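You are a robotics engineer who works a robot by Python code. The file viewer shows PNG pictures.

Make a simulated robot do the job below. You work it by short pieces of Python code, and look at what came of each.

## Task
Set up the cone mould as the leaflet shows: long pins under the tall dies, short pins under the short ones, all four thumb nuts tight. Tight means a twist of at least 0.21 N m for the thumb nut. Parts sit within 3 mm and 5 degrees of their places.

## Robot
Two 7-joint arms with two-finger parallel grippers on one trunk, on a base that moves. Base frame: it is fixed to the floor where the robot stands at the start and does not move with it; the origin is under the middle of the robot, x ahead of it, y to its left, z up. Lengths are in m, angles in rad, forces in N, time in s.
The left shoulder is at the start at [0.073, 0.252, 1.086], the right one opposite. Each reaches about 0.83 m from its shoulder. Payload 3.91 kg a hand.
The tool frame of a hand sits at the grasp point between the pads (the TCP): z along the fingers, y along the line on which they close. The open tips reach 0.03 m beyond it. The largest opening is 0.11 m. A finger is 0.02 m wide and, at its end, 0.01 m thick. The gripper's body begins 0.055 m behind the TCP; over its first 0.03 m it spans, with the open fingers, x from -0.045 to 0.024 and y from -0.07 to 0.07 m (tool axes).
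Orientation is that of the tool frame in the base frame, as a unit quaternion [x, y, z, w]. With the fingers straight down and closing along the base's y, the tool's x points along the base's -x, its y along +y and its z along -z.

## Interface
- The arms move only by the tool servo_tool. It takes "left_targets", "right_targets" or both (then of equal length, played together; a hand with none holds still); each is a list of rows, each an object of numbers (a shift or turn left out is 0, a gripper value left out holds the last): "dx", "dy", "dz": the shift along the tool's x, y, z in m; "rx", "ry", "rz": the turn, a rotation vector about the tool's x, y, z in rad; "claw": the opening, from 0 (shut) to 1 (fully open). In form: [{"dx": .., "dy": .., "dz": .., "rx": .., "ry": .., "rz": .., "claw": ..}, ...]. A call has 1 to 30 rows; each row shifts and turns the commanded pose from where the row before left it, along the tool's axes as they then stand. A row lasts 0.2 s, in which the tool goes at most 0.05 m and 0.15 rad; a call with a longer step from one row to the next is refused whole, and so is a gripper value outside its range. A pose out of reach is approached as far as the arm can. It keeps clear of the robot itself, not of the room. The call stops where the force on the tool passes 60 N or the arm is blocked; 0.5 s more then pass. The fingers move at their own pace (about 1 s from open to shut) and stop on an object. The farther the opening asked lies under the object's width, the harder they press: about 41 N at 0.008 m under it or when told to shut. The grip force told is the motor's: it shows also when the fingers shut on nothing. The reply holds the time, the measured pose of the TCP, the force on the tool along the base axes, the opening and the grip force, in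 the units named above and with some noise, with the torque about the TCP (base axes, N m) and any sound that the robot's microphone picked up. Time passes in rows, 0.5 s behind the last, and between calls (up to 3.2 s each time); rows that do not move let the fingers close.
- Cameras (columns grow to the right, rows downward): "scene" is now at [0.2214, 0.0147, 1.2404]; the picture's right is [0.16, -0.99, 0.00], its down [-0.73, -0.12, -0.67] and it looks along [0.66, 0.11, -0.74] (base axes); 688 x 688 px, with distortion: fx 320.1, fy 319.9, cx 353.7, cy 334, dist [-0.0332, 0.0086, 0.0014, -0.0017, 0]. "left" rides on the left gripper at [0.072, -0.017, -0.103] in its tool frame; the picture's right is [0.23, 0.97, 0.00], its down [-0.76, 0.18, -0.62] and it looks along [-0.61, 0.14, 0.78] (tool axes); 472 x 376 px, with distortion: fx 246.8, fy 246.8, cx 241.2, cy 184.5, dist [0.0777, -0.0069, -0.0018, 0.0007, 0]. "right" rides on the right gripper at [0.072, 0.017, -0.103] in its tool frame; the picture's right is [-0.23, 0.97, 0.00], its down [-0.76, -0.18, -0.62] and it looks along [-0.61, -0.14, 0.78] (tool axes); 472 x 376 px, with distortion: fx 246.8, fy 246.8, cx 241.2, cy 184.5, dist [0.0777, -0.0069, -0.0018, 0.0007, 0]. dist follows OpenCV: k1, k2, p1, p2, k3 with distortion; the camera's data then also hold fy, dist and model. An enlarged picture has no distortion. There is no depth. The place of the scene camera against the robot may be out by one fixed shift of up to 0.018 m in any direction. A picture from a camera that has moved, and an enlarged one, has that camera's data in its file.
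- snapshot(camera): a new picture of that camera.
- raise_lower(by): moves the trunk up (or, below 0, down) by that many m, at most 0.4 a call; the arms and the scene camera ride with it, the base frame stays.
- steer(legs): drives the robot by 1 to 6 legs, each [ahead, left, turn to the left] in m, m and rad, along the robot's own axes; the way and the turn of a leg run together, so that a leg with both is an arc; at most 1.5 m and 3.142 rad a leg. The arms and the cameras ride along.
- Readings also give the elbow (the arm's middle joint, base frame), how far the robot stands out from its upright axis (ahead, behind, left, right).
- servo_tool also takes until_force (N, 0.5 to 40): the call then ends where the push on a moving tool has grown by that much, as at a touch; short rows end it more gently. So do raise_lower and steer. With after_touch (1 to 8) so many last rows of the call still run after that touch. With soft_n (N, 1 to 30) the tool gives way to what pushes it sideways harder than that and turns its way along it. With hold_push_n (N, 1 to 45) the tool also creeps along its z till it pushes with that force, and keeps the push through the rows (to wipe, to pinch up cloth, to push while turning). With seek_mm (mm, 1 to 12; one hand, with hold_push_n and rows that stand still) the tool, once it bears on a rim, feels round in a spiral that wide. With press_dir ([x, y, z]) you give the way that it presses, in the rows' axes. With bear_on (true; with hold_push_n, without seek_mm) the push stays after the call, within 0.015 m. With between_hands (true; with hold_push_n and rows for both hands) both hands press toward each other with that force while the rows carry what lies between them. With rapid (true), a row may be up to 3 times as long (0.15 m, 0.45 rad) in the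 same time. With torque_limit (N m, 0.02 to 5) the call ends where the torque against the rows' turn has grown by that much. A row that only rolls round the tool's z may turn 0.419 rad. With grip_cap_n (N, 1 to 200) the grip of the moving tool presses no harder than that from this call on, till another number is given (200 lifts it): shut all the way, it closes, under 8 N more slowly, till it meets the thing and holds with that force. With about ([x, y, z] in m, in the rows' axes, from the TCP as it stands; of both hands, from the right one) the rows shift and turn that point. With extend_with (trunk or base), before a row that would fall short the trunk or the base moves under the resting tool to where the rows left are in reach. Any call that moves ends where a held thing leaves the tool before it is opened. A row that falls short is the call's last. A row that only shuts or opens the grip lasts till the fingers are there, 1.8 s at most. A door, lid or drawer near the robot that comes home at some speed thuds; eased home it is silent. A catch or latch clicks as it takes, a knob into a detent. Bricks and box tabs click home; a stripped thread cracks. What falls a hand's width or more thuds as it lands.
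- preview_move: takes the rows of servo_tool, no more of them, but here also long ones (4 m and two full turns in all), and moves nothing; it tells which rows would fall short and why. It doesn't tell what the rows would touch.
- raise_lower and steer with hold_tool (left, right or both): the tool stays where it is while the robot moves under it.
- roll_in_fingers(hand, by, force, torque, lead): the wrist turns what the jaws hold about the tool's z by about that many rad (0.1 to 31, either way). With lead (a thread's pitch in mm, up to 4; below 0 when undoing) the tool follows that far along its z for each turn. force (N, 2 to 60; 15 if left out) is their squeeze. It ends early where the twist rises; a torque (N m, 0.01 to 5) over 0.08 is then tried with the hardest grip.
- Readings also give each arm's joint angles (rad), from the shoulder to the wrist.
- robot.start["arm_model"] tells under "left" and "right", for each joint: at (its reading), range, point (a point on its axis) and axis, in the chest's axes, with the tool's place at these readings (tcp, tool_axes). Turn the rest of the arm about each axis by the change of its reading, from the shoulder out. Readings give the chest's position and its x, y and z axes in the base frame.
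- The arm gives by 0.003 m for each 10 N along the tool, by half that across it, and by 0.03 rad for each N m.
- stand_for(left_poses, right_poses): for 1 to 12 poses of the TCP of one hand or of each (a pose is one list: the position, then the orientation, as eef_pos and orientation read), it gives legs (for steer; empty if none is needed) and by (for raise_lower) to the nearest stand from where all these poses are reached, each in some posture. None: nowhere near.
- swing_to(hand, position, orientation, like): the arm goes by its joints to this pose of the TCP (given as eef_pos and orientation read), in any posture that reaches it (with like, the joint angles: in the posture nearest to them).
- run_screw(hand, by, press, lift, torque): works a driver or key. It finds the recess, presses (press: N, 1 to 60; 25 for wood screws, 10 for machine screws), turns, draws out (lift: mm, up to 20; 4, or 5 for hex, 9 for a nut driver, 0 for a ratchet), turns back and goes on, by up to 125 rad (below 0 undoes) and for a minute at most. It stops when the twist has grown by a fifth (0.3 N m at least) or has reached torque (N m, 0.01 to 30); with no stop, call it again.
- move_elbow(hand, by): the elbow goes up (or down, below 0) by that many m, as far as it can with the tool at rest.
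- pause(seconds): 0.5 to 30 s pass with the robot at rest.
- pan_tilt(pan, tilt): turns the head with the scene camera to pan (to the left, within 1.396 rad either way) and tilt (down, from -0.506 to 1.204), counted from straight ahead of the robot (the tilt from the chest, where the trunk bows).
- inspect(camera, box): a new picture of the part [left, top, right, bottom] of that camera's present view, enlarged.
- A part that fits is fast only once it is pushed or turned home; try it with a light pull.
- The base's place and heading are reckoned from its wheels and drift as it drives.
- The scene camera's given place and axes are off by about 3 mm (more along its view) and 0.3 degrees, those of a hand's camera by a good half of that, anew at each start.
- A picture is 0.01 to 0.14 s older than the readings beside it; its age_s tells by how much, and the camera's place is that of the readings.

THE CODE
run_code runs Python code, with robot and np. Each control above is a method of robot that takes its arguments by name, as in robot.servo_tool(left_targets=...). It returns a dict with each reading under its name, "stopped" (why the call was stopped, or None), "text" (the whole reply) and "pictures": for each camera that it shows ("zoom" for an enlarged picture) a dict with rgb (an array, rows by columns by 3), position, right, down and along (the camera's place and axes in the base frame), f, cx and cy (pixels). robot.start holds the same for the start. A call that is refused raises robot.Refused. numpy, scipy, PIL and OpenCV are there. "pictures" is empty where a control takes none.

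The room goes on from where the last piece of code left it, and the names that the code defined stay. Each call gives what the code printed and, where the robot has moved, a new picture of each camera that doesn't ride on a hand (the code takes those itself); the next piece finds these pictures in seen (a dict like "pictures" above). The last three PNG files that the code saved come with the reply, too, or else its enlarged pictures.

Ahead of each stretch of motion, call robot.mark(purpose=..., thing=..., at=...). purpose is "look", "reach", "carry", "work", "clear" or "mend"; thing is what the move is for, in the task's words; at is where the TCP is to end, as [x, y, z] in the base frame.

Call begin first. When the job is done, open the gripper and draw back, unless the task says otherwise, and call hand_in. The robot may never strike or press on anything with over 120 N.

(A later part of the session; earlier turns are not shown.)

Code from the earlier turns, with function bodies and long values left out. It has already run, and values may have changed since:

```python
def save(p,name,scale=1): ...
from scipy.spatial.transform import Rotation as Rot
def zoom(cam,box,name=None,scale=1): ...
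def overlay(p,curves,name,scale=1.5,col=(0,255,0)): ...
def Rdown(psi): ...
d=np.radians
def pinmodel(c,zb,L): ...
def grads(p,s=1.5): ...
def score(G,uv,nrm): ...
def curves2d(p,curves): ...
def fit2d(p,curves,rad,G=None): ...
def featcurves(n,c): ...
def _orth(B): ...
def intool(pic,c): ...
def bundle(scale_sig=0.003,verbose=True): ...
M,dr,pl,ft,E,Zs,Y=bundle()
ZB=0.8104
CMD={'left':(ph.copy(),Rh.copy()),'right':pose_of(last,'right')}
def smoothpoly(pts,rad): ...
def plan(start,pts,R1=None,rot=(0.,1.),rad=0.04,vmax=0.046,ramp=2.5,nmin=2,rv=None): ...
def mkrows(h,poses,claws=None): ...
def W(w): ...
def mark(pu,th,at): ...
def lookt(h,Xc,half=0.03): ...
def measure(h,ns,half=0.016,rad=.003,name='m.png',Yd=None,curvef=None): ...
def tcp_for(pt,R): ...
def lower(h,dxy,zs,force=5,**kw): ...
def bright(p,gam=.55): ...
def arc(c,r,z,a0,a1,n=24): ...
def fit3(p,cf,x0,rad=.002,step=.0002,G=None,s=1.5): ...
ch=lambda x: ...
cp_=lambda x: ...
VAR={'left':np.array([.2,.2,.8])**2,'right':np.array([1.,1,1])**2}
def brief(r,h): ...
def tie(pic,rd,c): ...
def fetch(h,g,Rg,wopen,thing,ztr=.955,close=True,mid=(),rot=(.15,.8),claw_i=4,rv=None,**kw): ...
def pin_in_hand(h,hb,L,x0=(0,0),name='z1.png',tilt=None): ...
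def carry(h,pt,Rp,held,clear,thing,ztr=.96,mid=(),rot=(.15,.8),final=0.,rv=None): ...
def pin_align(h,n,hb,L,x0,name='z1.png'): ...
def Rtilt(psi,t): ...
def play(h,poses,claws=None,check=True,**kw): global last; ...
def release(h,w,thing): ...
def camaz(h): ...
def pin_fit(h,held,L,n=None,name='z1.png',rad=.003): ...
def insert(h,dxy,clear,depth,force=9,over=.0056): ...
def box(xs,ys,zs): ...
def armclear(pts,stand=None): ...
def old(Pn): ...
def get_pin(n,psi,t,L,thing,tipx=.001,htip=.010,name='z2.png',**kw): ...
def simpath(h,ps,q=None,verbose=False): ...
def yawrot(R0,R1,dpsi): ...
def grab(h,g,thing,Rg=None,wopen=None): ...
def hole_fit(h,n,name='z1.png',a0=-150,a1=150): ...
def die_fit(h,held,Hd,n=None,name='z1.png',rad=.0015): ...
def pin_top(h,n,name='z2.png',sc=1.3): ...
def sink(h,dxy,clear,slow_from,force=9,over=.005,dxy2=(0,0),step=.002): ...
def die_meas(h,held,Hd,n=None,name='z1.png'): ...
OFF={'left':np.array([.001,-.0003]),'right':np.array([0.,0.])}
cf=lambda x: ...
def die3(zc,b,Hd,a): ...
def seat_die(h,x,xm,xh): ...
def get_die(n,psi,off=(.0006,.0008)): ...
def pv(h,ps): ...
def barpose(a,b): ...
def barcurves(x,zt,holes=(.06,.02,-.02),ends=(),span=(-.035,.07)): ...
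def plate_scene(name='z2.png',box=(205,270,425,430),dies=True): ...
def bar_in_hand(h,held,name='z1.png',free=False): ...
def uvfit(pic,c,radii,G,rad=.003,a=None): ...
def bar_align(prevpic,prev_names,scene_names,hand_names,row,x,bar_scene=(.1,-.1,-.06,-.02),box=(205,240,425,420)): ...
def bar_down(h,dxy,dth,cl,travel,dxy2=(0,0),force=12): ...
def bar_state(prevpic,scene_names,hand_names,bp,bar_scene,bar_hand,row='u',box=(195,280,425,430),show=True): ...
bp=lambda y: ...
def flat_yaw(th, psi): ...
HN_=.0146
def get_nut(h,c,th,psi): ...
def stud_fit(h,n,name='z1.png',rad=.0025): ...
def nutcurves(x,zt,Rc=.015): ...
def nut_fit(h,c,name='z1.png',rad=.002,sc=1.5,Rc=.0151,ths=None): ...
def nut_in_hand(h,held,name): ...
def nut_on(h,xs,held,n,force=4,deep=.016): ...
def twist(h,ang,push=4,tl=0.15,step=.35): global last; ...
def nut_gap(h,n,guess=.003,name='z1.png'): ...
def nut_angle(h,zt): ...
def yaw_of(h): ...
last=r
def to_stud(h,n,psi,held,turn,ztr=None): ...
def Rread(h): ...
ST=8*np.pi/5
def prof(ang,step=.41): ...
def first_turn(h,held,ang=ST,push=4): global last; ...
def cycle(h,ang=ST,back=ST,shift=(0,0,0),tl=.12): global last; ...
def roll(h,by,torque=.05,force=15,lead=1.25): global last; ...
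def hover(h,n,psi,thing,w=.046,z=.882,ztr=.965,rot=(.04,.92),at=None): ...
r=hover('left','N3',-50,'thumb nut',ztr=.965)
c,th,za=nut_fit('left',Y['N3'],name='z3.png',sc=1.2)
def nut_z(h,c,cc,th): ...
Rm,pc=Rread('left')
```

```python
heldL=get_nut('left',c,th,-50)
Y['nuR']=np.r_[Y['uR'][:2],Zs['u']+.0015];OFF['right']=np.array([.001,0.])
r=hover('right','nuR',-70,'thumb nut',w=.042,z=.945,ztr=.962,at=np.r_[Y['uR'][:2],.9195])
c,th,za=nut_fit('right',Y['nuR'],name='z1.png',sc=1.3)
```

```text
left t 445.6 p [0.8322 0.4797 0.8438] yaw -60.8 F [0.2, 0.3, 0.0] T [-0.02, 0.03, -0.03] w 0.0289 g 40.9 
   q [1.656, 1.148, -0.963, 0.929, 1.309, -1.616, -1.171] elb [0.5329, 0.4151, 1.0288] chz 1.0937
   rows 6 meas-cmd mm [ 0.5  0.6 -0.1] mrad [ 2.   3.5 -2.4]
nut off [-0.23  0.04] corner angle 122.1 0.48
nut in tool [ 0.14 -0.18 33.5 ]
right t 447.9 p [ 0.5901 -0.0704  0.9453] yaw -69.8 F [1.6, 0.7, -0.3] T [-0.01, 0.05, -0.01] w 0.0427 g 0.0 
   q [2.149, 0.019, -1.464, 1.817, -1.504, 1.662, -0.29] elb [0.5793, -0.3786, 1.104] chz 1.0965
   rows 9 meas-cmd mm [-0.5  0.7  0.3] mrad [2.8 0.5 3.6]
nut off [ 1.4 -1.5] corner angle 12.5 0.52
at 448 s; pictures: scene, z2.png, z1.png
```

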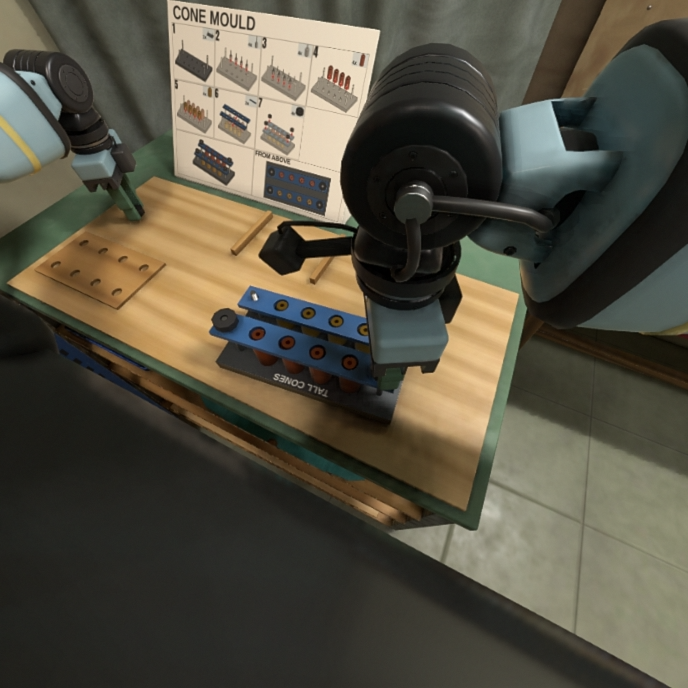

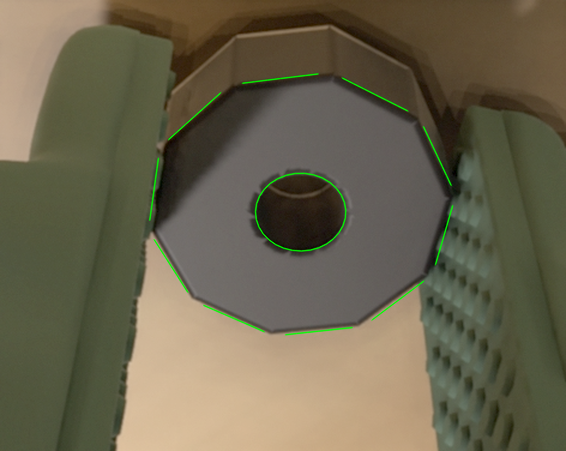

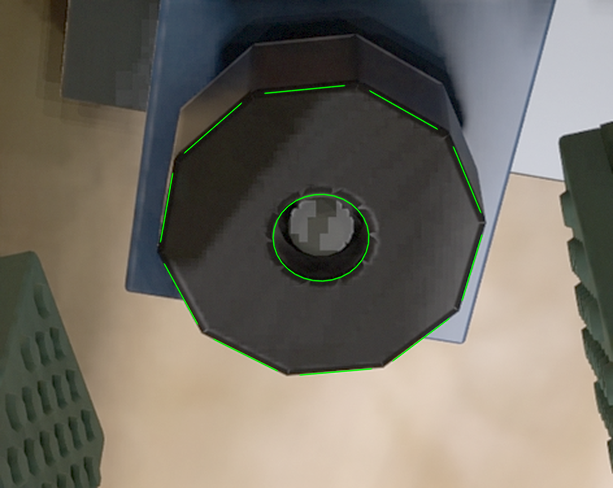

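```python
g=np.r_[Y['uR'][:2]+[.0012,-.001],.9205];Rg=Rdown(flat_yaw(th,d(-70)))
r=grab('right',g,'thumb nut',Rg)
def tighten(h,tl=.3,step=.03,n=28):
    global last
    mark('work','thumb nut',CMD[h][0])
    r=robot.servo_tool(**{h+'_targets':[dict(rz=step)]*n},torque_limit=tl);y0=yaw_of(h);last=r;brief(r,h)
    Rm,_=Rread(h);y1=np.arctan2(-Rm[1,0],-Rm[0,0]);dy=(y0-y1+np.pi)%(2*np.pi)-np.pi;print('turned %.3f rad'%dy)
    CMD[h]=(CMD[h][0],CMD[h][1]@Rot.from_rotvec([0,0,dy if r['stopped'] else step*n]).as_matrix());return r
assert not r['stopped'] and np.linalg.norm(r['right_contact_force'])<8
r=tighten('right')
c,th2,za=nut_fit('right',np.r_[g[:2],Zs['u']+.0015],name='z1.png',sc=1.3);print('nut turned',np.degrees(th-th2)%36,'deg (mod 36); tool corner dir',camaz('right')%36)
```

```text
right t 449.2 p [ 0.59   -0.0712  0.9206] yaw -59.5 F [-0.2, -0.3, 0.0] T [0.02, -0.01, 0.03] w 0.0285 g 40.8 
   q [2.108, 0.024, -1.501, 1.826, -1.552, 1.635, -0.469] elb [0.5819, -0.3791, 1.0891] chz 1.0965
   rows 5 meas-cmd mm [-0.8  0.9  0.1] mrad [ 1.7 -1.   0.5]
right t 455.1 p [ 0.5897 -0.0712  0.9205] yaw -107.2 F [-0.5, 0.7, 0.3] T [-0.11, -0.02, 0.18] w 0.0285 g 41.3 
   q [2.108, 0.024, -1.503, 1.829, -1.553, 1.635, 0.363] elb [0.5819, -0.3791, 1.0891] chz 1.0965
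turned 0.832 rad
nut off [-0.88 -0.87] corner angle 0.3 0.49
nut turned 12.135446158488085 deg (mod 36); tool corner dir 0.35342843585760875
at 455 s; pictures: scene, z1.png
```

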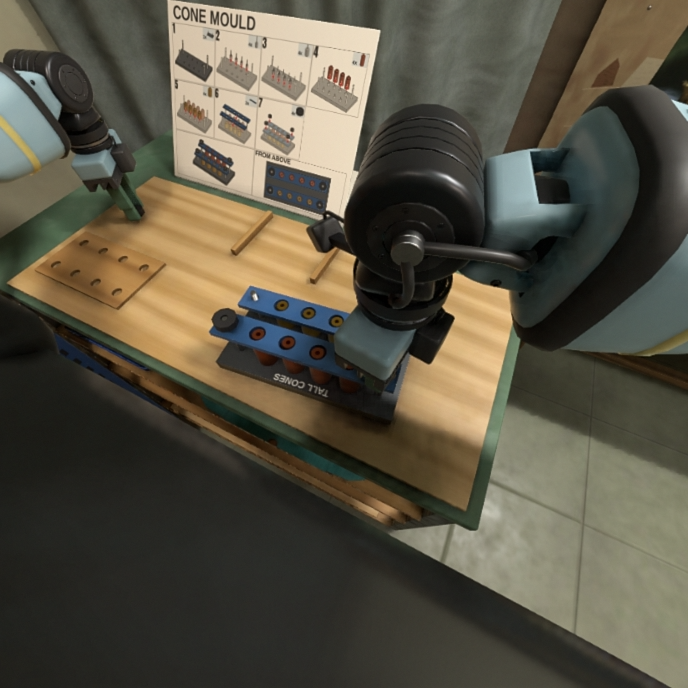

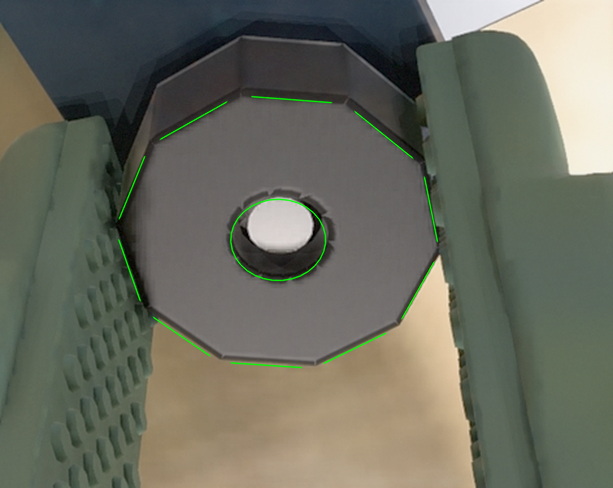

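```python
r=tighten('right',tl=.14,step=.03,n=28)
print(r['text'][-300:])
```

```text
right t 459.2 p [ 0.5896 -0.0712  0.9204] yaw -126.5 F [0.2, -1.2, -0.2] T [0.1, 0.21, -0.1] w 0.0285 g 41.3 
   q [2.124, 0.024, -1.513, 1.829, -1.543, 1.621, 0.7] elb [0.5808, -0.3782, 1.0918] chz 1.095
   >> stopped in row 12 (right hand): the torque grew by the amount asked; the commanded pose is now the measured one
turned 0.328 rad
 0.728, 0.31]
chest position: [0.2731, -0.0935, 1.095]
chest axes: [[0.847, -0.1448, -0.5115], [0.1686, 0.9857, 0.0], [0.5042, -0.0862, 0.8593]]
head pan, tilt: [0.45, 1.0]
stops so far: 1
stopped in row 12 (right hand): the torque grew by the amount asked; the commanded pose is now the measured one
at 459 s; pictures: scene
```

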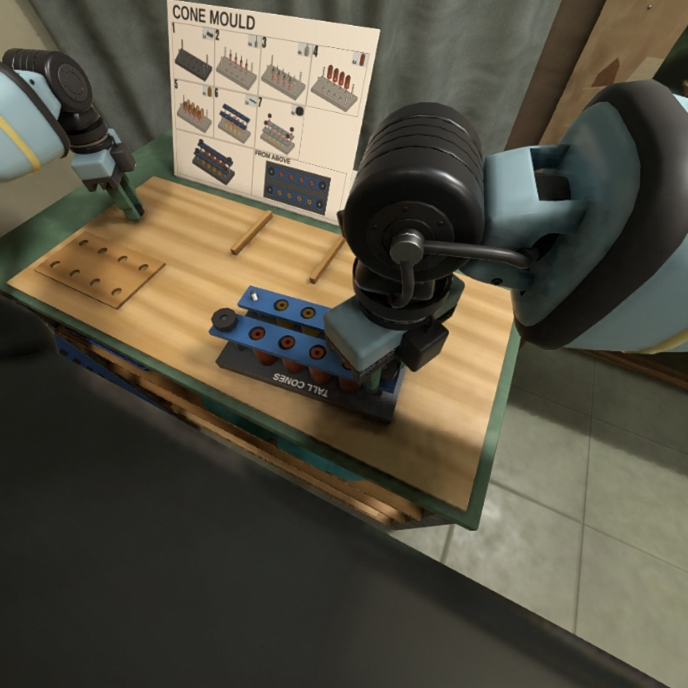

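```python
CMD['right']=(CMD['right'][0],Rread('right')[0]);VAR['right'][:]=.6**2
release('right',.044,'thumb nut')
r=hover('right','N4',-5,'thumb nut',ztr=.955)
c,th,za=nut_fit('right',Y['N4'],name='z3.png',sc=1.2)
Rm,pc=Rread('right');print(CMD['right'][0],pc,Rot.from_matrix(Rm@CMD['right'][1].T).as_rotvec()*1000)
```

```text
right t 459.7 p [ 0.5897 -0.0712  0.9204] yaw -126.0 F [0.9, 0.0, 0.1] T [0.0, 0.05, -0.02] w 0.0437 g 0.0 
   q [2.124, 0.024, -1.513, 1.829, -1.543, 1.621, 0.691] elb [0.5808, -0.3782, 1.0918] chz 1.095
   rows 1 meas-cmd mm [-1.   0.9 -0.1] mrad [ 3.2 -1.3  7.6]
right t 464.2 p [ 0.7291 -0.1044  0.8802] yaw -4.5 F [0.5, -0.1, -0.2] T [-0.01, 0.02, 0.02] w 0.0457 g 0.1 
   q [2.044, 0.009, -1.531, 1.333, -1.634, 1.595, -1.908] elb [0.5822, -0.3736, 1.0624] chz 1.095
   rows 21 meas-cmd mm [-0.4  2.6 -1.8] mrad [2.3 7.9 9.2]
nut off [ 1.39 -1.54] corner angle 26.2 0.59
[ 0.7294 -0.1062  0.8814] [ 0.7299 -0.1048  0.8808] [1.8213 7.9893 8.7281]
at 464 s; pictures: scene, z3.png
```

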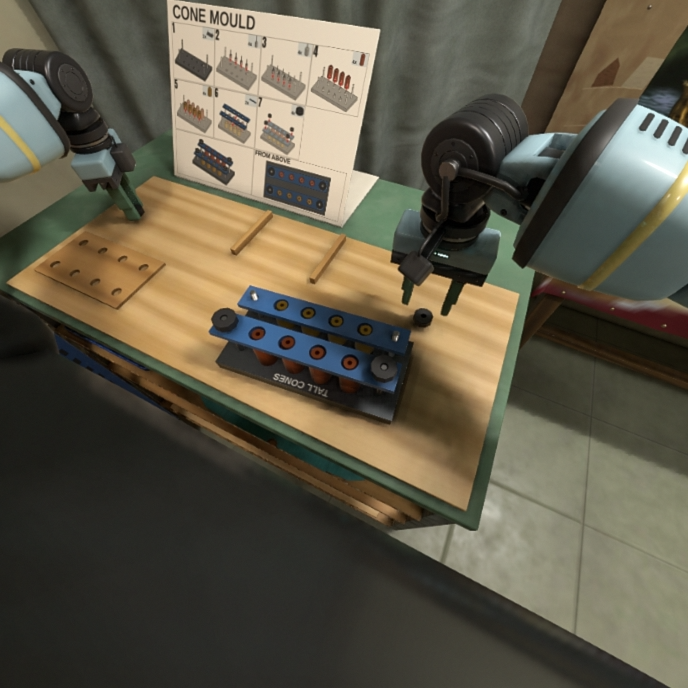

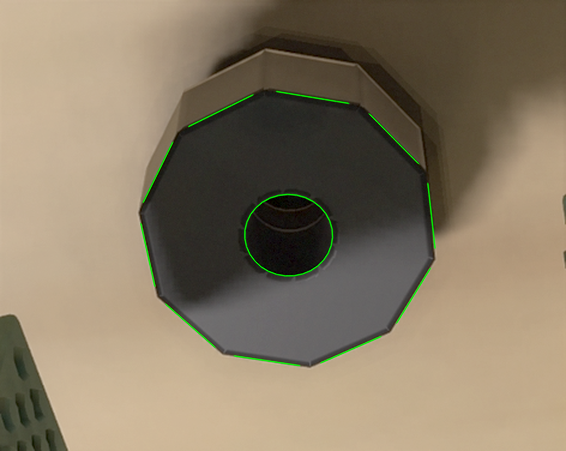

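```python
CMD['right']=(np.array([.7295,-.1053,.8806]),Rot.from_rotvec([.001,.006,.0083]).as_matrix()@CMD['right'][1]);VAR['right'][:]=.5**2
c,th,za=nut_fit('right',Y['N4'],name='z3.png',sc=1.2,ths=[th])
held=get_nut('right',c,th,0)
ps,dn,ok=to_stud('right','vR',48,held,ST);assert ok
mark('carry','thumb nut',dn);r=play('right',ps)
held=nut_in_hand('right',held,'z2.png');xs=stud_fit('right','vR')
import os;os.remove('z3.png')
```

```text
nut off [ 0.79 -0.43] corner angle 26.3 0.58
right t 466.0 p [ 0.729  -0.1062  0.8446] yaw -9.6 F [0.0, 0.1, 0.3] T [0.0, 0.02, 0.01] w 0.0286 g 40.6 
   q [1.991, 0.012, -1.573, 1.335, -1.686, 1.545, -1.815] elb [0.579, -0.3749, 1.0457] chz 1.095
   rows 6 meas-cmd mm [-0.3  1.2  0.7] mrad [-4.2 -1.7  0.2]
nut off [ 0.2  -0.09] corner angle 170.3 0.45
nut in tool [-0.21 -0.06 33.5 ]
every row is in reach
right t 469.1 p [ 0.6508 -0.0752  0.9605] yaw 47.9 F [0.3, 0.2, -0.7] T [-0.01, -0.03, -0.01] w 0.0286 g 40.6 
   q [2.157, 0.002, -1.431, 1.602, -1.52, 1.707, -2.539] elb [0.5798, -0.3733, 1.1048] chz 1.095
   rows 14 meas-cmd mm [ 0.5 -0.6  0.3] mrad [-0.2 -4.5 -1.7]
nut off [-0.16 -0.08] corner angle -131.0 0.44
nut in tool [-0.04  0.01 33.5 ]
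stud rel. Y [0.49 0.22] 0.34
at 469 s; pictures: scene, z2.png, z1.png
```

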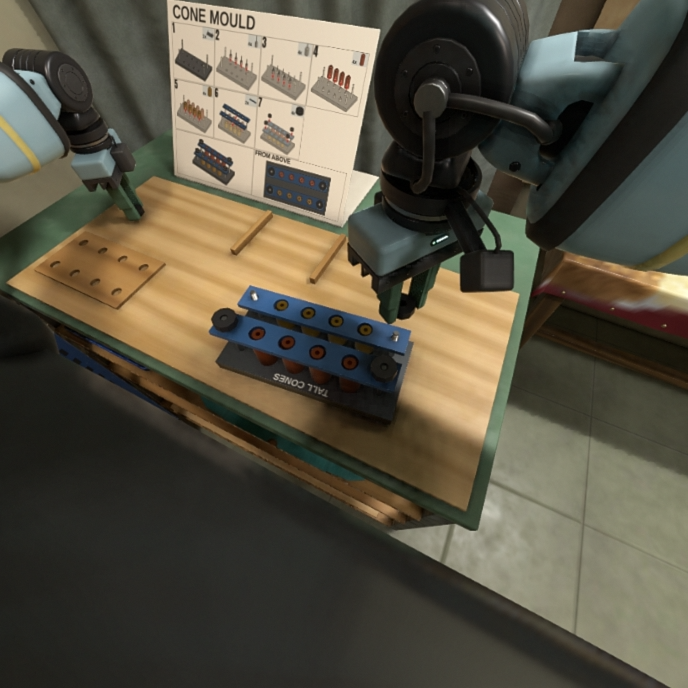

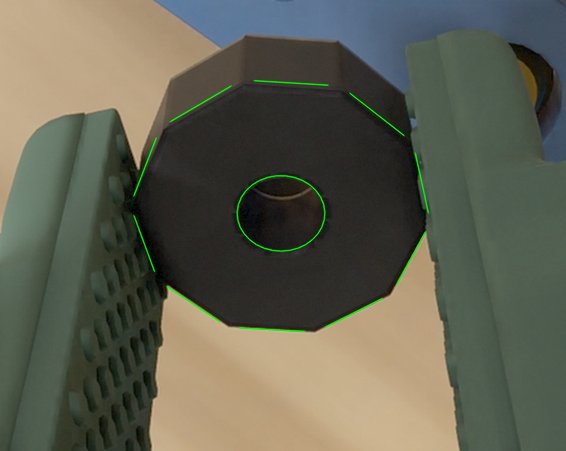

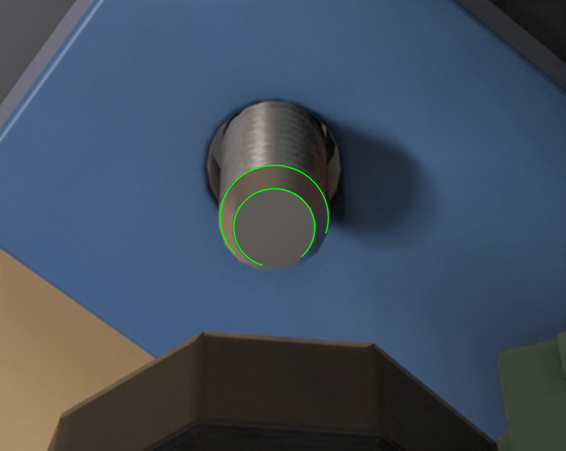

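```python
r=nut_on('right',xs,held,'vR')
assert (CMD['right'][0]+CMD['right'][1]@held)[2]<Zs['v']-.005
first_turn('right',held)
Fm=np.array(last['right_contact_force']);sh=np.r_[Fm[:2]*.0001,max(0,Fm[2])*.0003]
r=cycle('right',shift=sh)
if not r['stopped']: r=cycle('right')
if not r['stopped']: r=cycle('right')
dd=nut_gap('right','vR',.0025)
```

```text
shift [-0.4371  0.4187]
right t 473.2 p [ 0.6493 -0.075   0.9092] yaw 47.9 F [0.0, 0.1, 0.0] T [-0.04, 0.03, -0.01] w 0.0286 g 41.1 
   q [2.08, 0.01, -1.503, 1.625, -1.599, 1.641, -2.534] elb [0.5809, -0.3749, 1.0803] chz 1.095
   >> stopped in row 18 (right hand): the force on the tool changed by as much as was asked; the commanded pose now lies on the row's line, as far along as the tool got
   height left -6.0 mm
right t 477.2 p [ 0.6503 -0.0755  0.9084] yaw 119.7 F [3.3, -2.5, 2.4] T [0.03, 0.01, 0.03] w 0.0286 g 40.9 
   q [1.99, 0.0, -1.412, 1.621, -1.682, 1.735, 2.484] elb [0.5786, -0.3678, 1.0518] chz 1.095
right t 484.2 p [ 0.6496 -0.0734  0.9066] yaw 120.0 F [0.3, 1.3, 0.7] T [-0.06, 0.01, 0.01] w 0.0286 g 41.4 
   q [1.993, 0.0, -1.415, 1.623, -1.682, 1.73, 2.482] elb [0.5793, -0.3719, 1.0513] chz 1.0944
right t 491.0 p [ 0.6505 -0.0746  0.9032] yaw 120.0 F [0.7, 0.5, 0.5] T [0.03, 0.04, 0.01] w 0.0286 g 40.7 
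   q [1.997, 0.002, -1.419, 1.623, -1.679, 1.724, 2.484] elb [0.5807, -0.3698, 1.0528] chz 1.0936
right t 497.8 p [ 0.6504 -0.0746  0.9028] yaw 119.8 F [-0.1, 0.4, 0.1] T [0.0, 0.03, 0.06] w 0.0286 g 41.0 
   q [1.979, 0.0, -1.412, 1.623, -1.696, 1.733, 2.484] elb [0.5783, -0.3736, 1.0478] chz 1.0962
nut centre - tool [-0.56  1.74] stud top below nut top 2.3 mm 0.67
at 498 s; pictures: scene, z1.png
```

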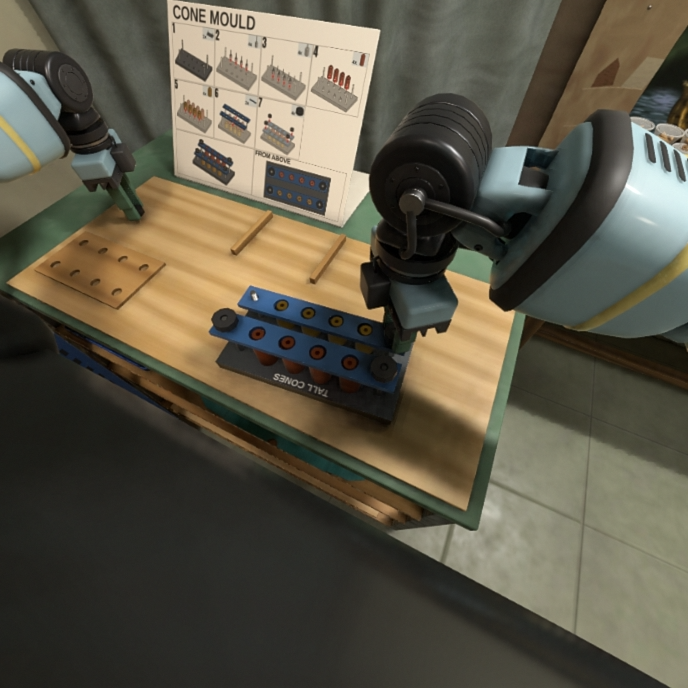

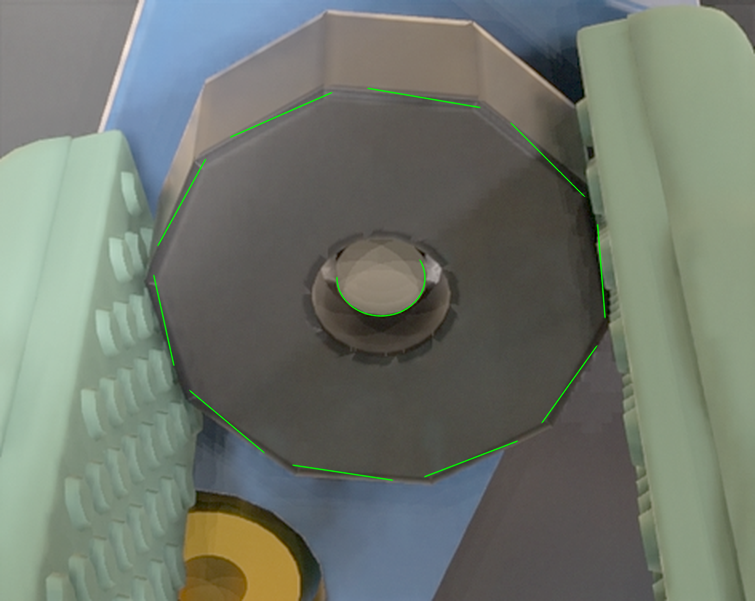

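```python
print(CMD, VAR)
zoom('scene',[205,275,425,430],'a.png',4)
```

```text
{'left': (array([0.8318, 0.4793, 0.8439]), array([[-0.4904,  0.8715, -0.    ],
       [ 0.8715,  0.4904, -0.    ],
       [ 0.    ,  0.    , -1.    ]])), 'right': (array([ 0.6503, -0.0745,  0.9061]), array([[ 0.5  , -0.866,  0.   ],
       [-0.866, -0.5  , -0.   ],
       [-0.   , -0.   , -1.   ]]))} {'left': array([0.1572, 0.1572, 0.2236]), 'right': array([0.1572, 0.1572, 0.64  ])}
at 498 s; pictures: none, as the robot has not moved
```

```python
print(last['text'])
dd=nut_gap('right','vR',.0025,'z1.png')
zoom('scene',[205,275,425,430],'a.png',4)
```

```text
time_s: 497.8
left_eef_pos: [0.8322, 0.4797, 0.8438]
left_orientation: [0.506, 0.863, 0.0, -0.002]
left_contact_force: [-0.1, -0.2, 0.6]
left_torque: [0.03, 0.0, -0.03]
left_gripper_width: 0.0289
left_finger_force: 41.0
left_joint angles: [1.651, 1.145, -0.965, 0.925, 1.309, -1.611, -1.173]
left_elbow: [0.5284, 0.4174, 1.0279]
right_eef_pos: [0.6504, -0.0746, 0.9028]
right_orientation: [0.865, -0.501, 0.001, -0.002]
right_contact_force: [-0.1, 0.4, 0.1]
right_torque: [0.0, 0.03, 0.06]
right_gripper_width: 0.0286
right_finger_force: 41.0
right_joint angles: [1.979, 0.0, -1.412, 1.623, -1.696, 1.733, 2.484]
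right_elbow: [0.5783, -0.3736, 1.0478]
right joints allow a turn about the tool's z of: [0.524, -5.411]
trunk travel left (down, up): [-0.35, 0.165]
robot x, y, heading: [0.2176, -0.0841, -0.168]
stands out: [0.569, 0.306, 0.728, 0.309]
chest position: [0.2724, -0.094, 1.0962]
chest axes: [[0.8472, -0.1448, -0.5112], [0.1685, 0.9857, 0.0], [0.5039, -0.0861, 0.8595]]
head pan, tilt: [0.45, 1.0]
stops so far: 1
nut centre - tool [-0.6   1.77] stud top below nut top 2.4 mm 0.67
at 498 s; pictures: z1.png
```

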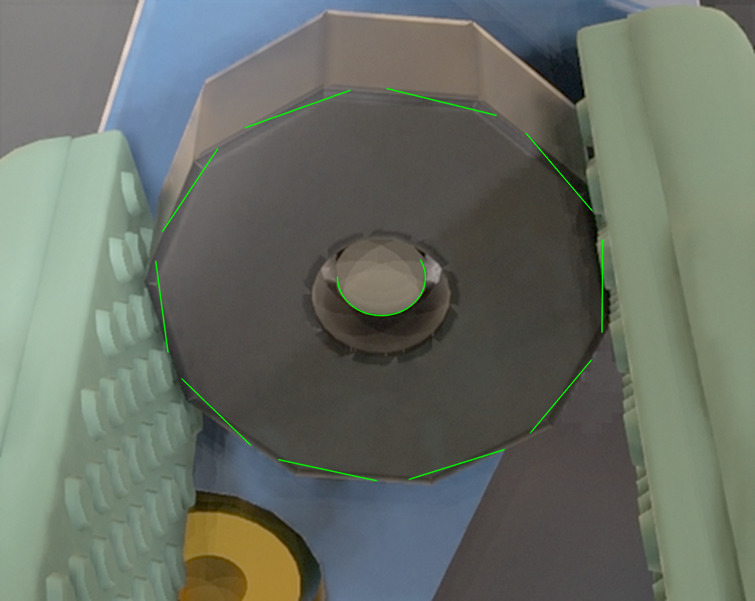

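```python
CMD['right']=(np.r_[CMD['right'][0][:2],.9031],CMD['right'][1])
mark('work','thumb nut',CMD['right'][0]-[0,0,.0008])
r=cycle('right',ang=4.1)
dd=nut_gap('right','vR',.0018,'z1.png')
held=heldL
ps,dn,ok=to_stud('left','vL',50,held,ST);print(len(ps),ok);simpath('left',ps)
zoom('scene',[205,275,425,430],'a.png',1)
```

```text
right t 504.5 p [ 0.6498 -0.0742  0.9039] yaw 173.2 F [-0.5, 0.1, 0.9] T [0.01, 0.03, 0.07] w 0.0286 g 40.9 
   q [2.018, 0.003, -1.447, 1.621, -1.66, 1.698, 1.557] elb [0.5787, -0.3704, 1.0556] chz 1.0949
nut centre - tool [0.1  0.04] stud top below nut top 2.0 mm 0.71
Traceback (most recent call last):
  File "code106", line 6, in <module>
    ps,dn,ok=to_stud('left','vL',50,held,ST);print(len(ps),ok);simpath('left',ps)
             ~~~~~~~^^^^^^^^^^^^^^^^^^^^^^^^
  File "code90", line 10, in to_stud
    dn=hov-[0,0,.055];t=robot.preview_move(**{h+'_targets':mkrows(h,ps+[(dn,Rn)]+[(dn,Rdown(d(psi)-a)) for a in np.linspace(0,turn,8)[1:]])})['text'];print(t)
                        ~~~~~~~~~~~~~~~~~~^^^^^^^^^^^^^^^^^^^^^^^^^^^^^^^^^^^^^^^^^^^^^^^^^^^^^^^^^^^^^^^^^^^^^^^^^^^^^^^^^^^^^^^^^^^^^^^^^^^
Refused: the rows must be a list of 1 to 30 entries
at 504 s; pictures: scene, z1.png
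```

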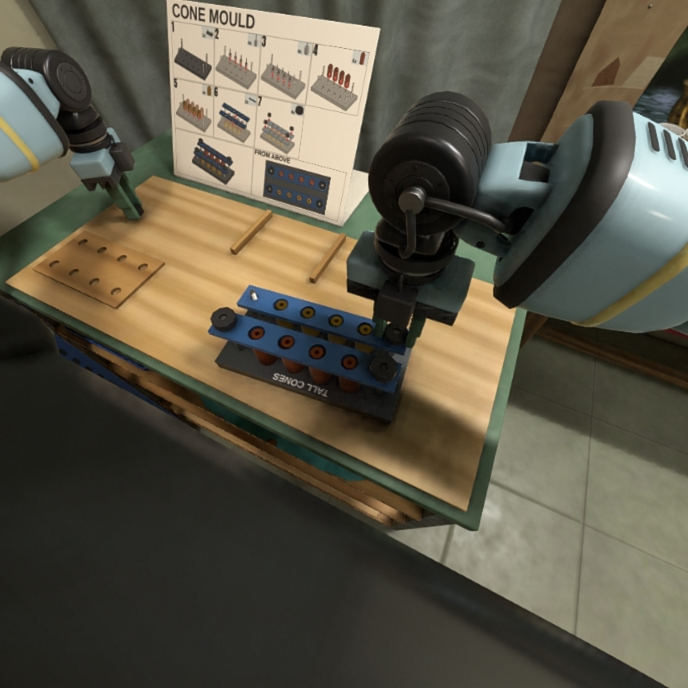

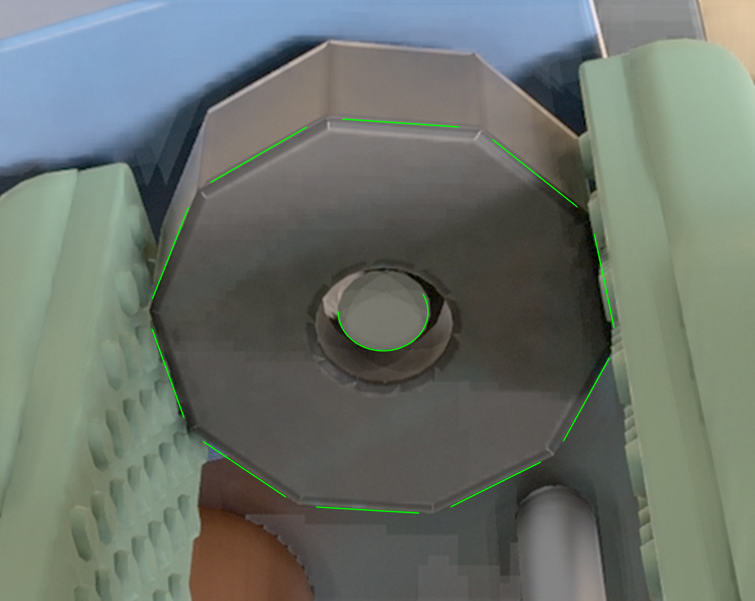

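```python
held=heldL
Rn=Rdown(d(50));hov=np.r_[Y['vL'][:2]+OFF['left'],Y['vL'][2]+.045]-Rn@held;p0=CMD['left'][0];print(hov,OFF,Y['vL'])
ztr=max(hov[2]+.002,.955)
ps=plan(CMD['left'],[np.r_[p0[:2],ztr],hov],Rn,rot=(.12,.92),ramp=3.5,rad=.06);print(len(ps))
simpath('left',ps)
print(robot.preview_move(left_targets=mkrows('left',ps))['text'])
dn=hov-[0,0,.055]
sub=ps[3::4]+[ps[-1]]
print(robot.preview_move(left_targets=mkrows('left',sub+[(dn,Rn)]+[(dn,Rdown(d(50)-a)) for a in np.linspace(0,ST,16)[1:]]))['text'])
for p,R in ps: print(p.round(3), end=' ')
```

```text
[0.662  0.1251 0.9602] {'left': array([ 0.0014, -0.0005]), 'right': array([0.001, 0.   ])} [0.6606 0.1254 0.8817]
21
rows 21 min hand 0.152 arm 0.056 elbow centre 0.134 qmin [ 1.66  1.03 -0.96  0.93  1.26 -1.97 -1.17] qmax [ 1.83  1.31 -0.84  2.22  1.63 -1.62  2.18]
every row is in reach
every row is in reach
[0.832 0.479 0.848] [0.832 0.479 0.86 ] [0.832 0.479 0.88 ] [0.832 0.479 0.907] [0.829 0.474 0.934] [0.821 0.457 0.954] [0.81  0.433 0.962] [0.798 0.408 0.962] [0.786 0.383 0.962] [0.774 0.358 0.962] [0.762 0.333 0.961] [0.75  0.308 0.961] [0.737 0.283 0.961] [0.725 0.258 0.961] [0.713 0.233 0.961] [0.701 0.207 0.961] [0.689 0.182 0.961] [0.677 0.157 0.96 ] [0.669 0.139 0.96 ] [0.664 0.129 0.96 ] [0.662 0.125 0.96 ]
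at 504 s; pictures: scene
```

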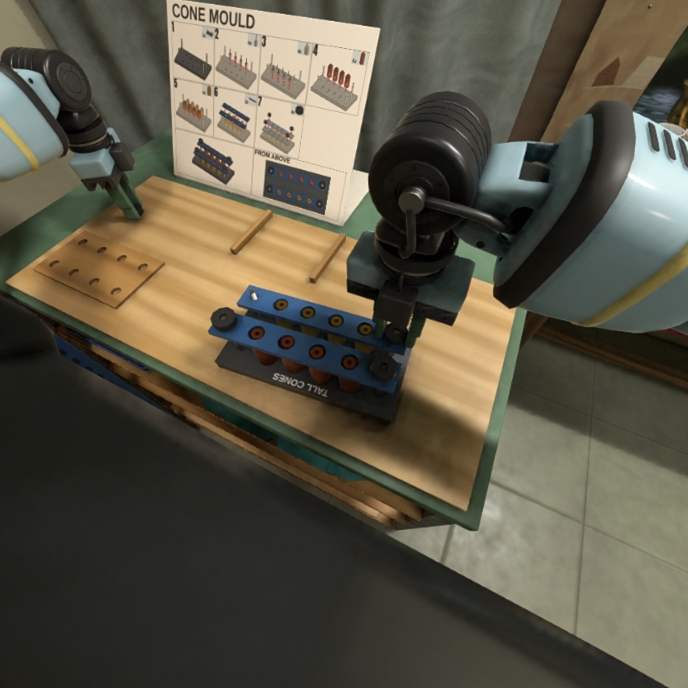

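```python
mark('carry','thumb nut',dn)
r=play('left',ps)
held=nut_in_hand('left',held,'z2.png')
xs=stud_fit('left','vL')
```

```text
left t 509.1 p [0.6622 0.1263 0.96  ] yaw 49.5 F [0.1, -0.2, 0.3] T [-0.02, 0.02, -0.01] w 0.0289 g 40.9 
   q [1.909, 1.091, -1.105, 2.227, 1.677, -1.855, 2.166] elb [0.5541, 0.4008, 1.0596] chz 1.0944
   rows 21 meas-cmd mm [ 0.2  1.2 -0.2] mrad [ 1.   2.7 -8. ]
nut off [-0.16  0.01] corner angle -128.8 0.43
nut in tool [ 0.24 -0.06 33.5 ]
stud rel. Y [ 1.43 -0.14] 0.3
at 509 s; pictures: scene, z2.png, z1.png
```

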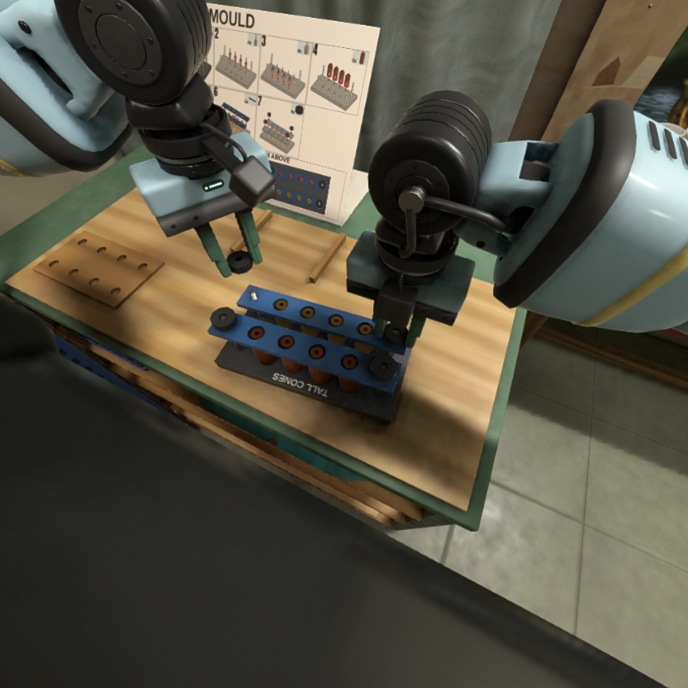

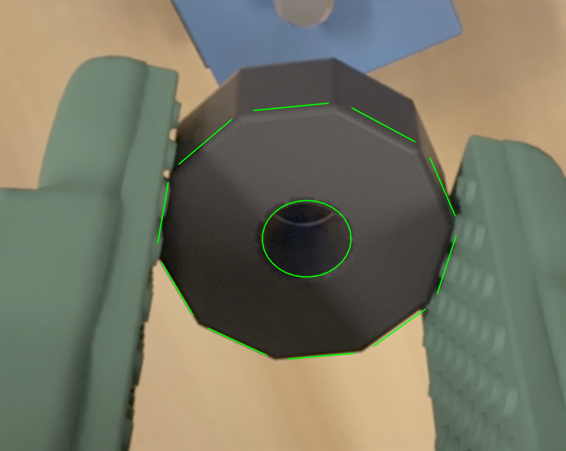

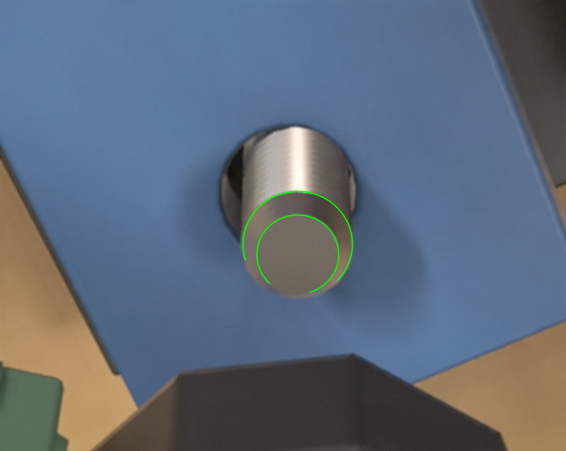

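```python
r=nut_on('left',xs,held,'vL')
p,R=CMD['left'];print('nut bottom below stud top mm',(Y['vL'][2]-(p+R@held)[2])*1000)
za=lookt('left',p+R@held+[0,0,.01],.035);save(bright(za,.6),'z1.png',1.2) if False else overlay(bright(za,.6),[],'z1.png',1.2)
```

```text
shift [0.1484 0.1514]
left t 512.3 p [0.6607 0.1264 0.9176] yaw 49.5 F [-1.0, -1.0, -0.6] T [-0.02, 0.02, 0.0] w 0.0289 g 40.7 
   q [1.813, 1.108, -1.145, 2.248, 1.571, -1.777, 2.149] elb [0.5457, 0.4044, 1.0422] chz 1.0944
   >> stopped in row 13 (left hand): the force on the tool changed by as much as was asked; the commanded pose now lies on the row's line, as far along as the tool got
   height left 2.4 mm
nut bottom below stud top mm -2.3699080745507306
at 512 s; pictures: scene, z1.png
```

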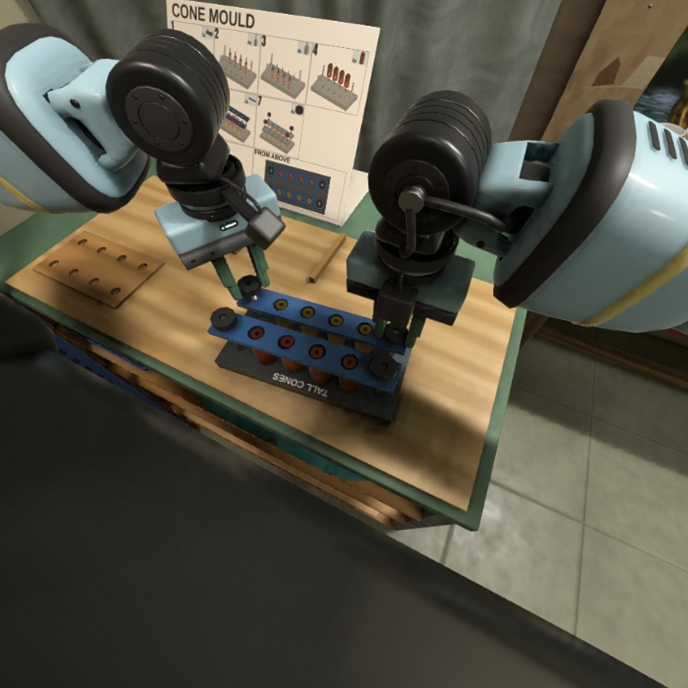

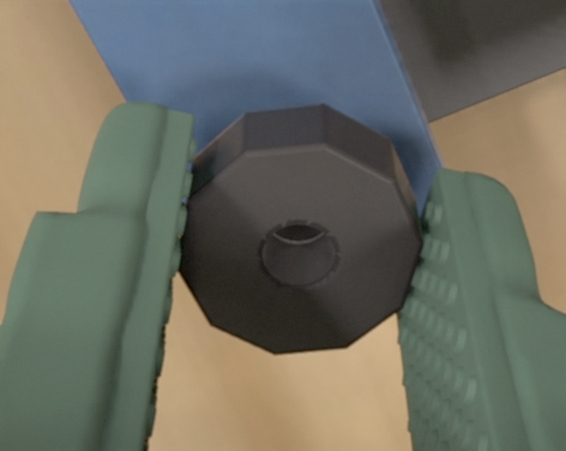

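```python
print(last['text'])
held2=nut_in_hand('left',held,'z2.png')
z=zoom('scene',[225,265,285,325],'a.png',1.5)
s=robot.snapshot(camera='left');print(s['text'][:600]);save(s['pictures']['left'],'b.png',2)
print(CMD['left'][0], xs)
```

```text
time_s: 512.3
left_eef_pos: [0.6607, 0.1264, 0.9176]
left_orientation: [-0.419, 0.908, 0.001, -0.001]
left_contact_force: [-1.0, -1.0, -0.6]
left_torque: [-0.02, 0.02, 0.0]
left_gripper_width: 0.0289
left_finger_force: 40.7
left_joint angles: [1.813, 1.108, -1.145, 2.248, 1.571, -1.777, 2.149]
left_elbow: [0.5457, 0.4044, 1.0422]
right_eef_pos: [0.6498, -0.0742, 0.9039]
right_orientation: [0.998, -0.06, 0.001, 0.0]
right_contact_force: [0.1, -0.2, -0.3]
right_torque: [0.03, 0.0, -0.01]
right_gripper_width: 0.0286
right_finger_force: 41.5
right_joint angles: [2.019, 0.003, -1.447, 1.621, -1.658, 1.7, 1.559]
right_elbow: [0.5814, -0.3718, 1.0571]
left joints allow a turn about the tool's z of: [5.061, -0.698]
trunk travel left (down, up): [-0.347, 0.167]
robot x, y, heading: [0.2177, -0.0842, -0.168]
stands out: [0.525, 0.307, 0.609, 0.308]
chest position: [0.2725, -0.0929, 1.0944]
chest axes: [[0.8458, -0.1445, -0.5136], [0.1685, 0.9857, 0.0], [0.5063, -0.0866, 0.858]]
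head pan, tilt: [0.45, 1.0]
stops so far: 1
stopped in row 13 (left hand): the force on the tool changed by as much as was asked; the commanded pose now lies on the row's line, as far along as the tool got
nut off [-0.01  0.13] corner angle -128.8 0.41
nut in tool [ 0.15  0.04 33.5 ]
taken
[0.6622 0.1254 0.9176] [0.662  0.1252]
at 512 s; pictures: z2.png, a.png, b.png
```

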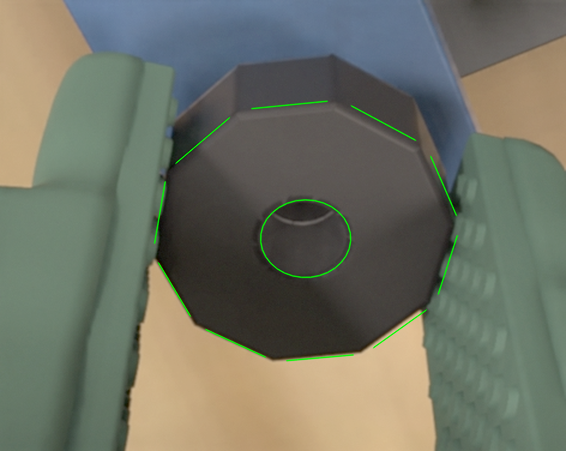

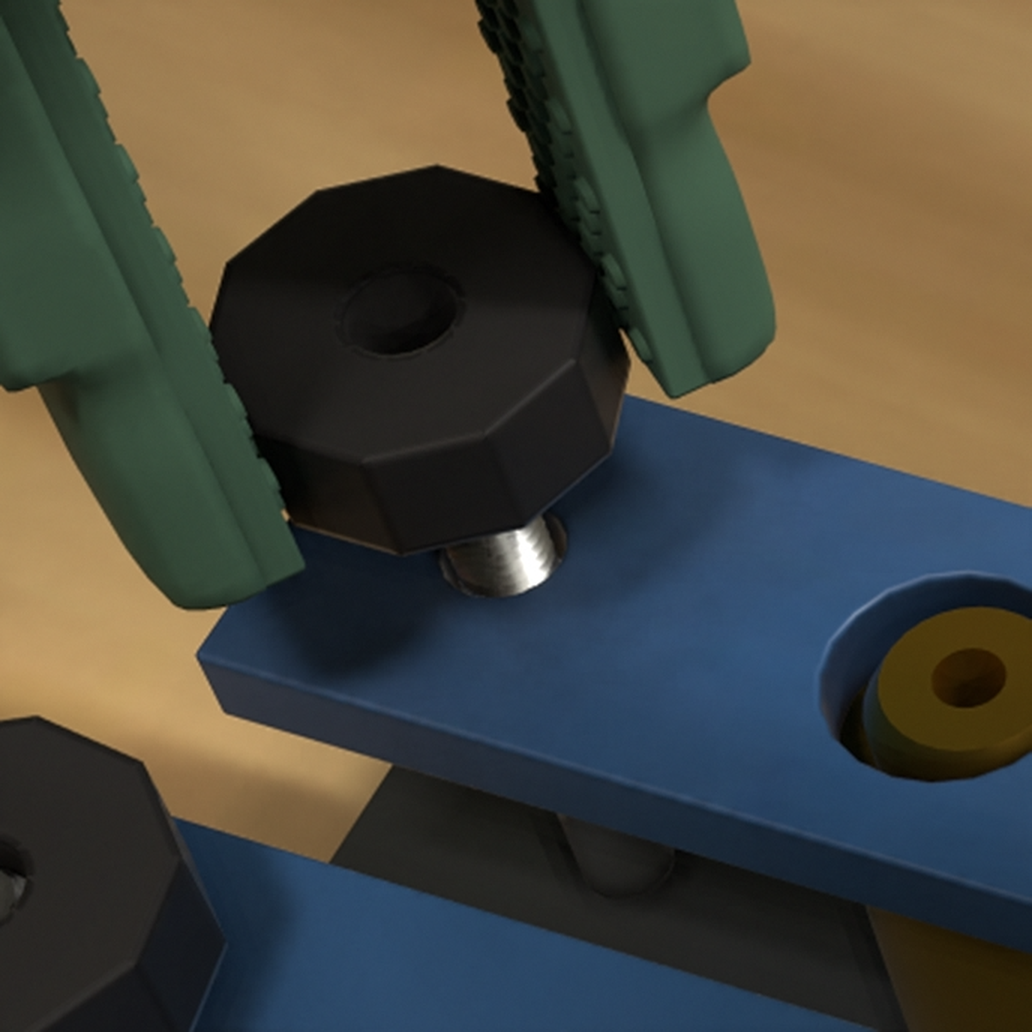

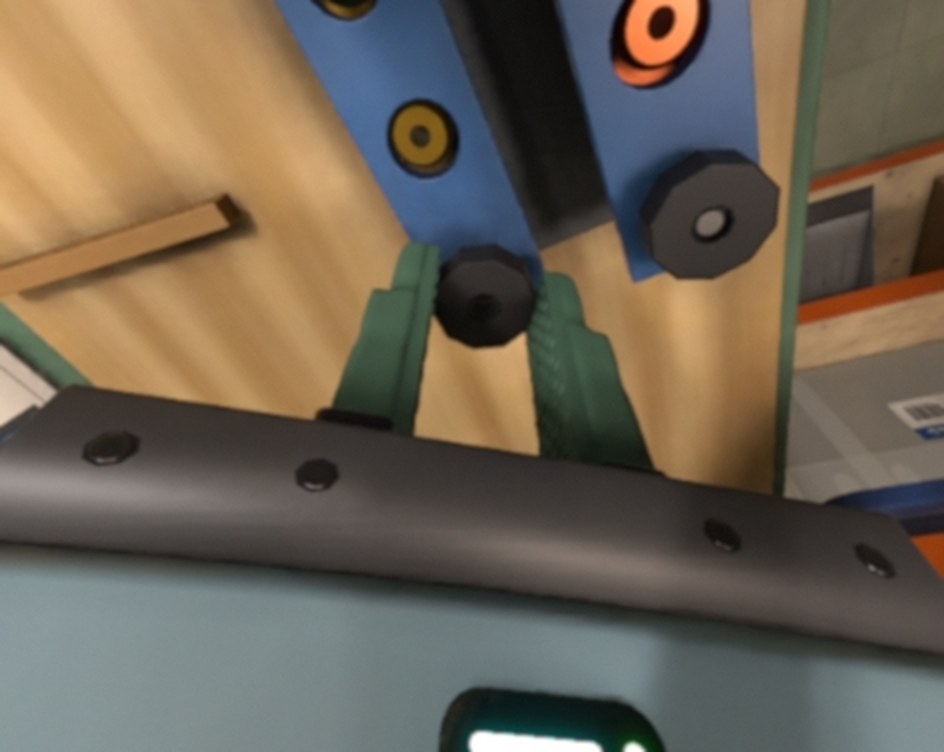

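```python
print(HN_,pl,{k:np.round(v,4) for k,v in Y.items()})
z=zoom('scene',[225,265,285,325])
overlay(bright(z,.5),[],'a.png',1.5)
print({k:v for k,v in z.items() if k!='rgb'},z['rgb'].shape)
```

```text
0.0146 [ 0.6251  0.0271 -0.0554  1.0007] {'D1': array([0.5958, 0.3522, 0.8687]), 'D2': array([0.876 , 0.3366, 0.8687]), 'd1': array([0.8802, 0.2844, 0.8506]), 'N1': array([0.7987, 0.3483, 0.825 ]), 'N2': array([0.8876, 0.3826, 0.825 ]), 'N3': array([0.8318, 0.4792, 0.825 ]), 'P1': array([0.7481, 0.2702, 0.8544]), 'P2': array([0.76  , 0.4042, 0.8544]), 'P3': array([0.802 , 0.4031, 0.8544]), 'P4': array([0.9019, 0.5052, 0.8544]), 'p1': array([0.7109, 0.3309, 0.8391]), 'p2': array([0.8766, 0.4529, 0.8391]), 'p3': array([0.7224, 0.4719, 0.8391]), 'p4': array([0.6731, 0.5304, 0.8391]), 'B1L': array([0.8104, 0.2547, 0.8308]), 'B2L': array([0.8768, 0.2458, 0.8308]), 'B1R': array([0.778 , 0.0574, 0.8308]), 'B2R': array([0.8445, 0.0483, 0.8308]), 'k1': array([0.7062, 0.3732, 0.815 ]), 'k2': array([0.7141, 0.4225, 0.815 ]), 'k3': array([0.7304, 0.5211, 0.815 ]), 'k4': array([0.6631, 0.4814, 0.815 ]), 'k5': array([0.655 , 0.4321, 0.815 ]), 'd2': array([ 0.5574, -0.1629,  0.8506]), 'd3': array([ 0.7062, -0.2165,  0.8506]), 'd4': array([ 0.8032, -0.1641,  0.8506]), 'D3': array([ 0.6652, -0.1961,  0.8687]), 'D4': array([ 0.7242, -0.1683,  0.8687]), 'N4': array([ 0.7285, -0.107 ,  0.825 ]), 'cNR': array([ 0.5583, -0.094 ,  0.8263]), 'cFR': array([ 0.6776, -0.1009,  0.8263]), 'cNL': array([0.5723, 0.1549, 0.8263]), 'cFL': array([0.6914, 0.1484, 0.8263]), 'T0': array([0.5984, 0.0887, 0.8263]), 'T1': array([0.5962, 0.0488, 0.8263]), 'T2': array([0.594 , 0.0088, 0.8263]), 'T3': array([ 0.5918, -0.0312,  0.8263]), 'S0': array([0.6584, 0.0854, 0.8263]), 'S1': array([0.6562, 0.0454, 0.8263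]), 'S2': array([0.654 , 0.0055, 0.8263]), 'S3': array([ 0.6517, -0.0345,  0.8263]), 'uL': array([0.6007, 0.1287, 0.8998]), 'uR': array([ 0.5896, -0.0711,  0.8998]), 'vL': array([0.6606, 0.1254, 0.8817]), 'vR': array([ 0.6495, -0.0745,  0.8817]), 'nuR': array([ 0.5896, -0.0711,  0.9013])}
{'position': array([ 0.4246, -0.0843,  1.2242]), 'right': array([ 0.277 , -0.9609,  0.    ]), 'down': array([-0.8082, -0.233 , -0.5408]), 'along': array([ 0.5197,  0.1498, -0.8411]), 'f': 3633.1, 'cx': 1468.1, 'cy': 789.7, 'age_s': 0.021} (688, 688, 3)
at 512 s; pictures: a.png
```

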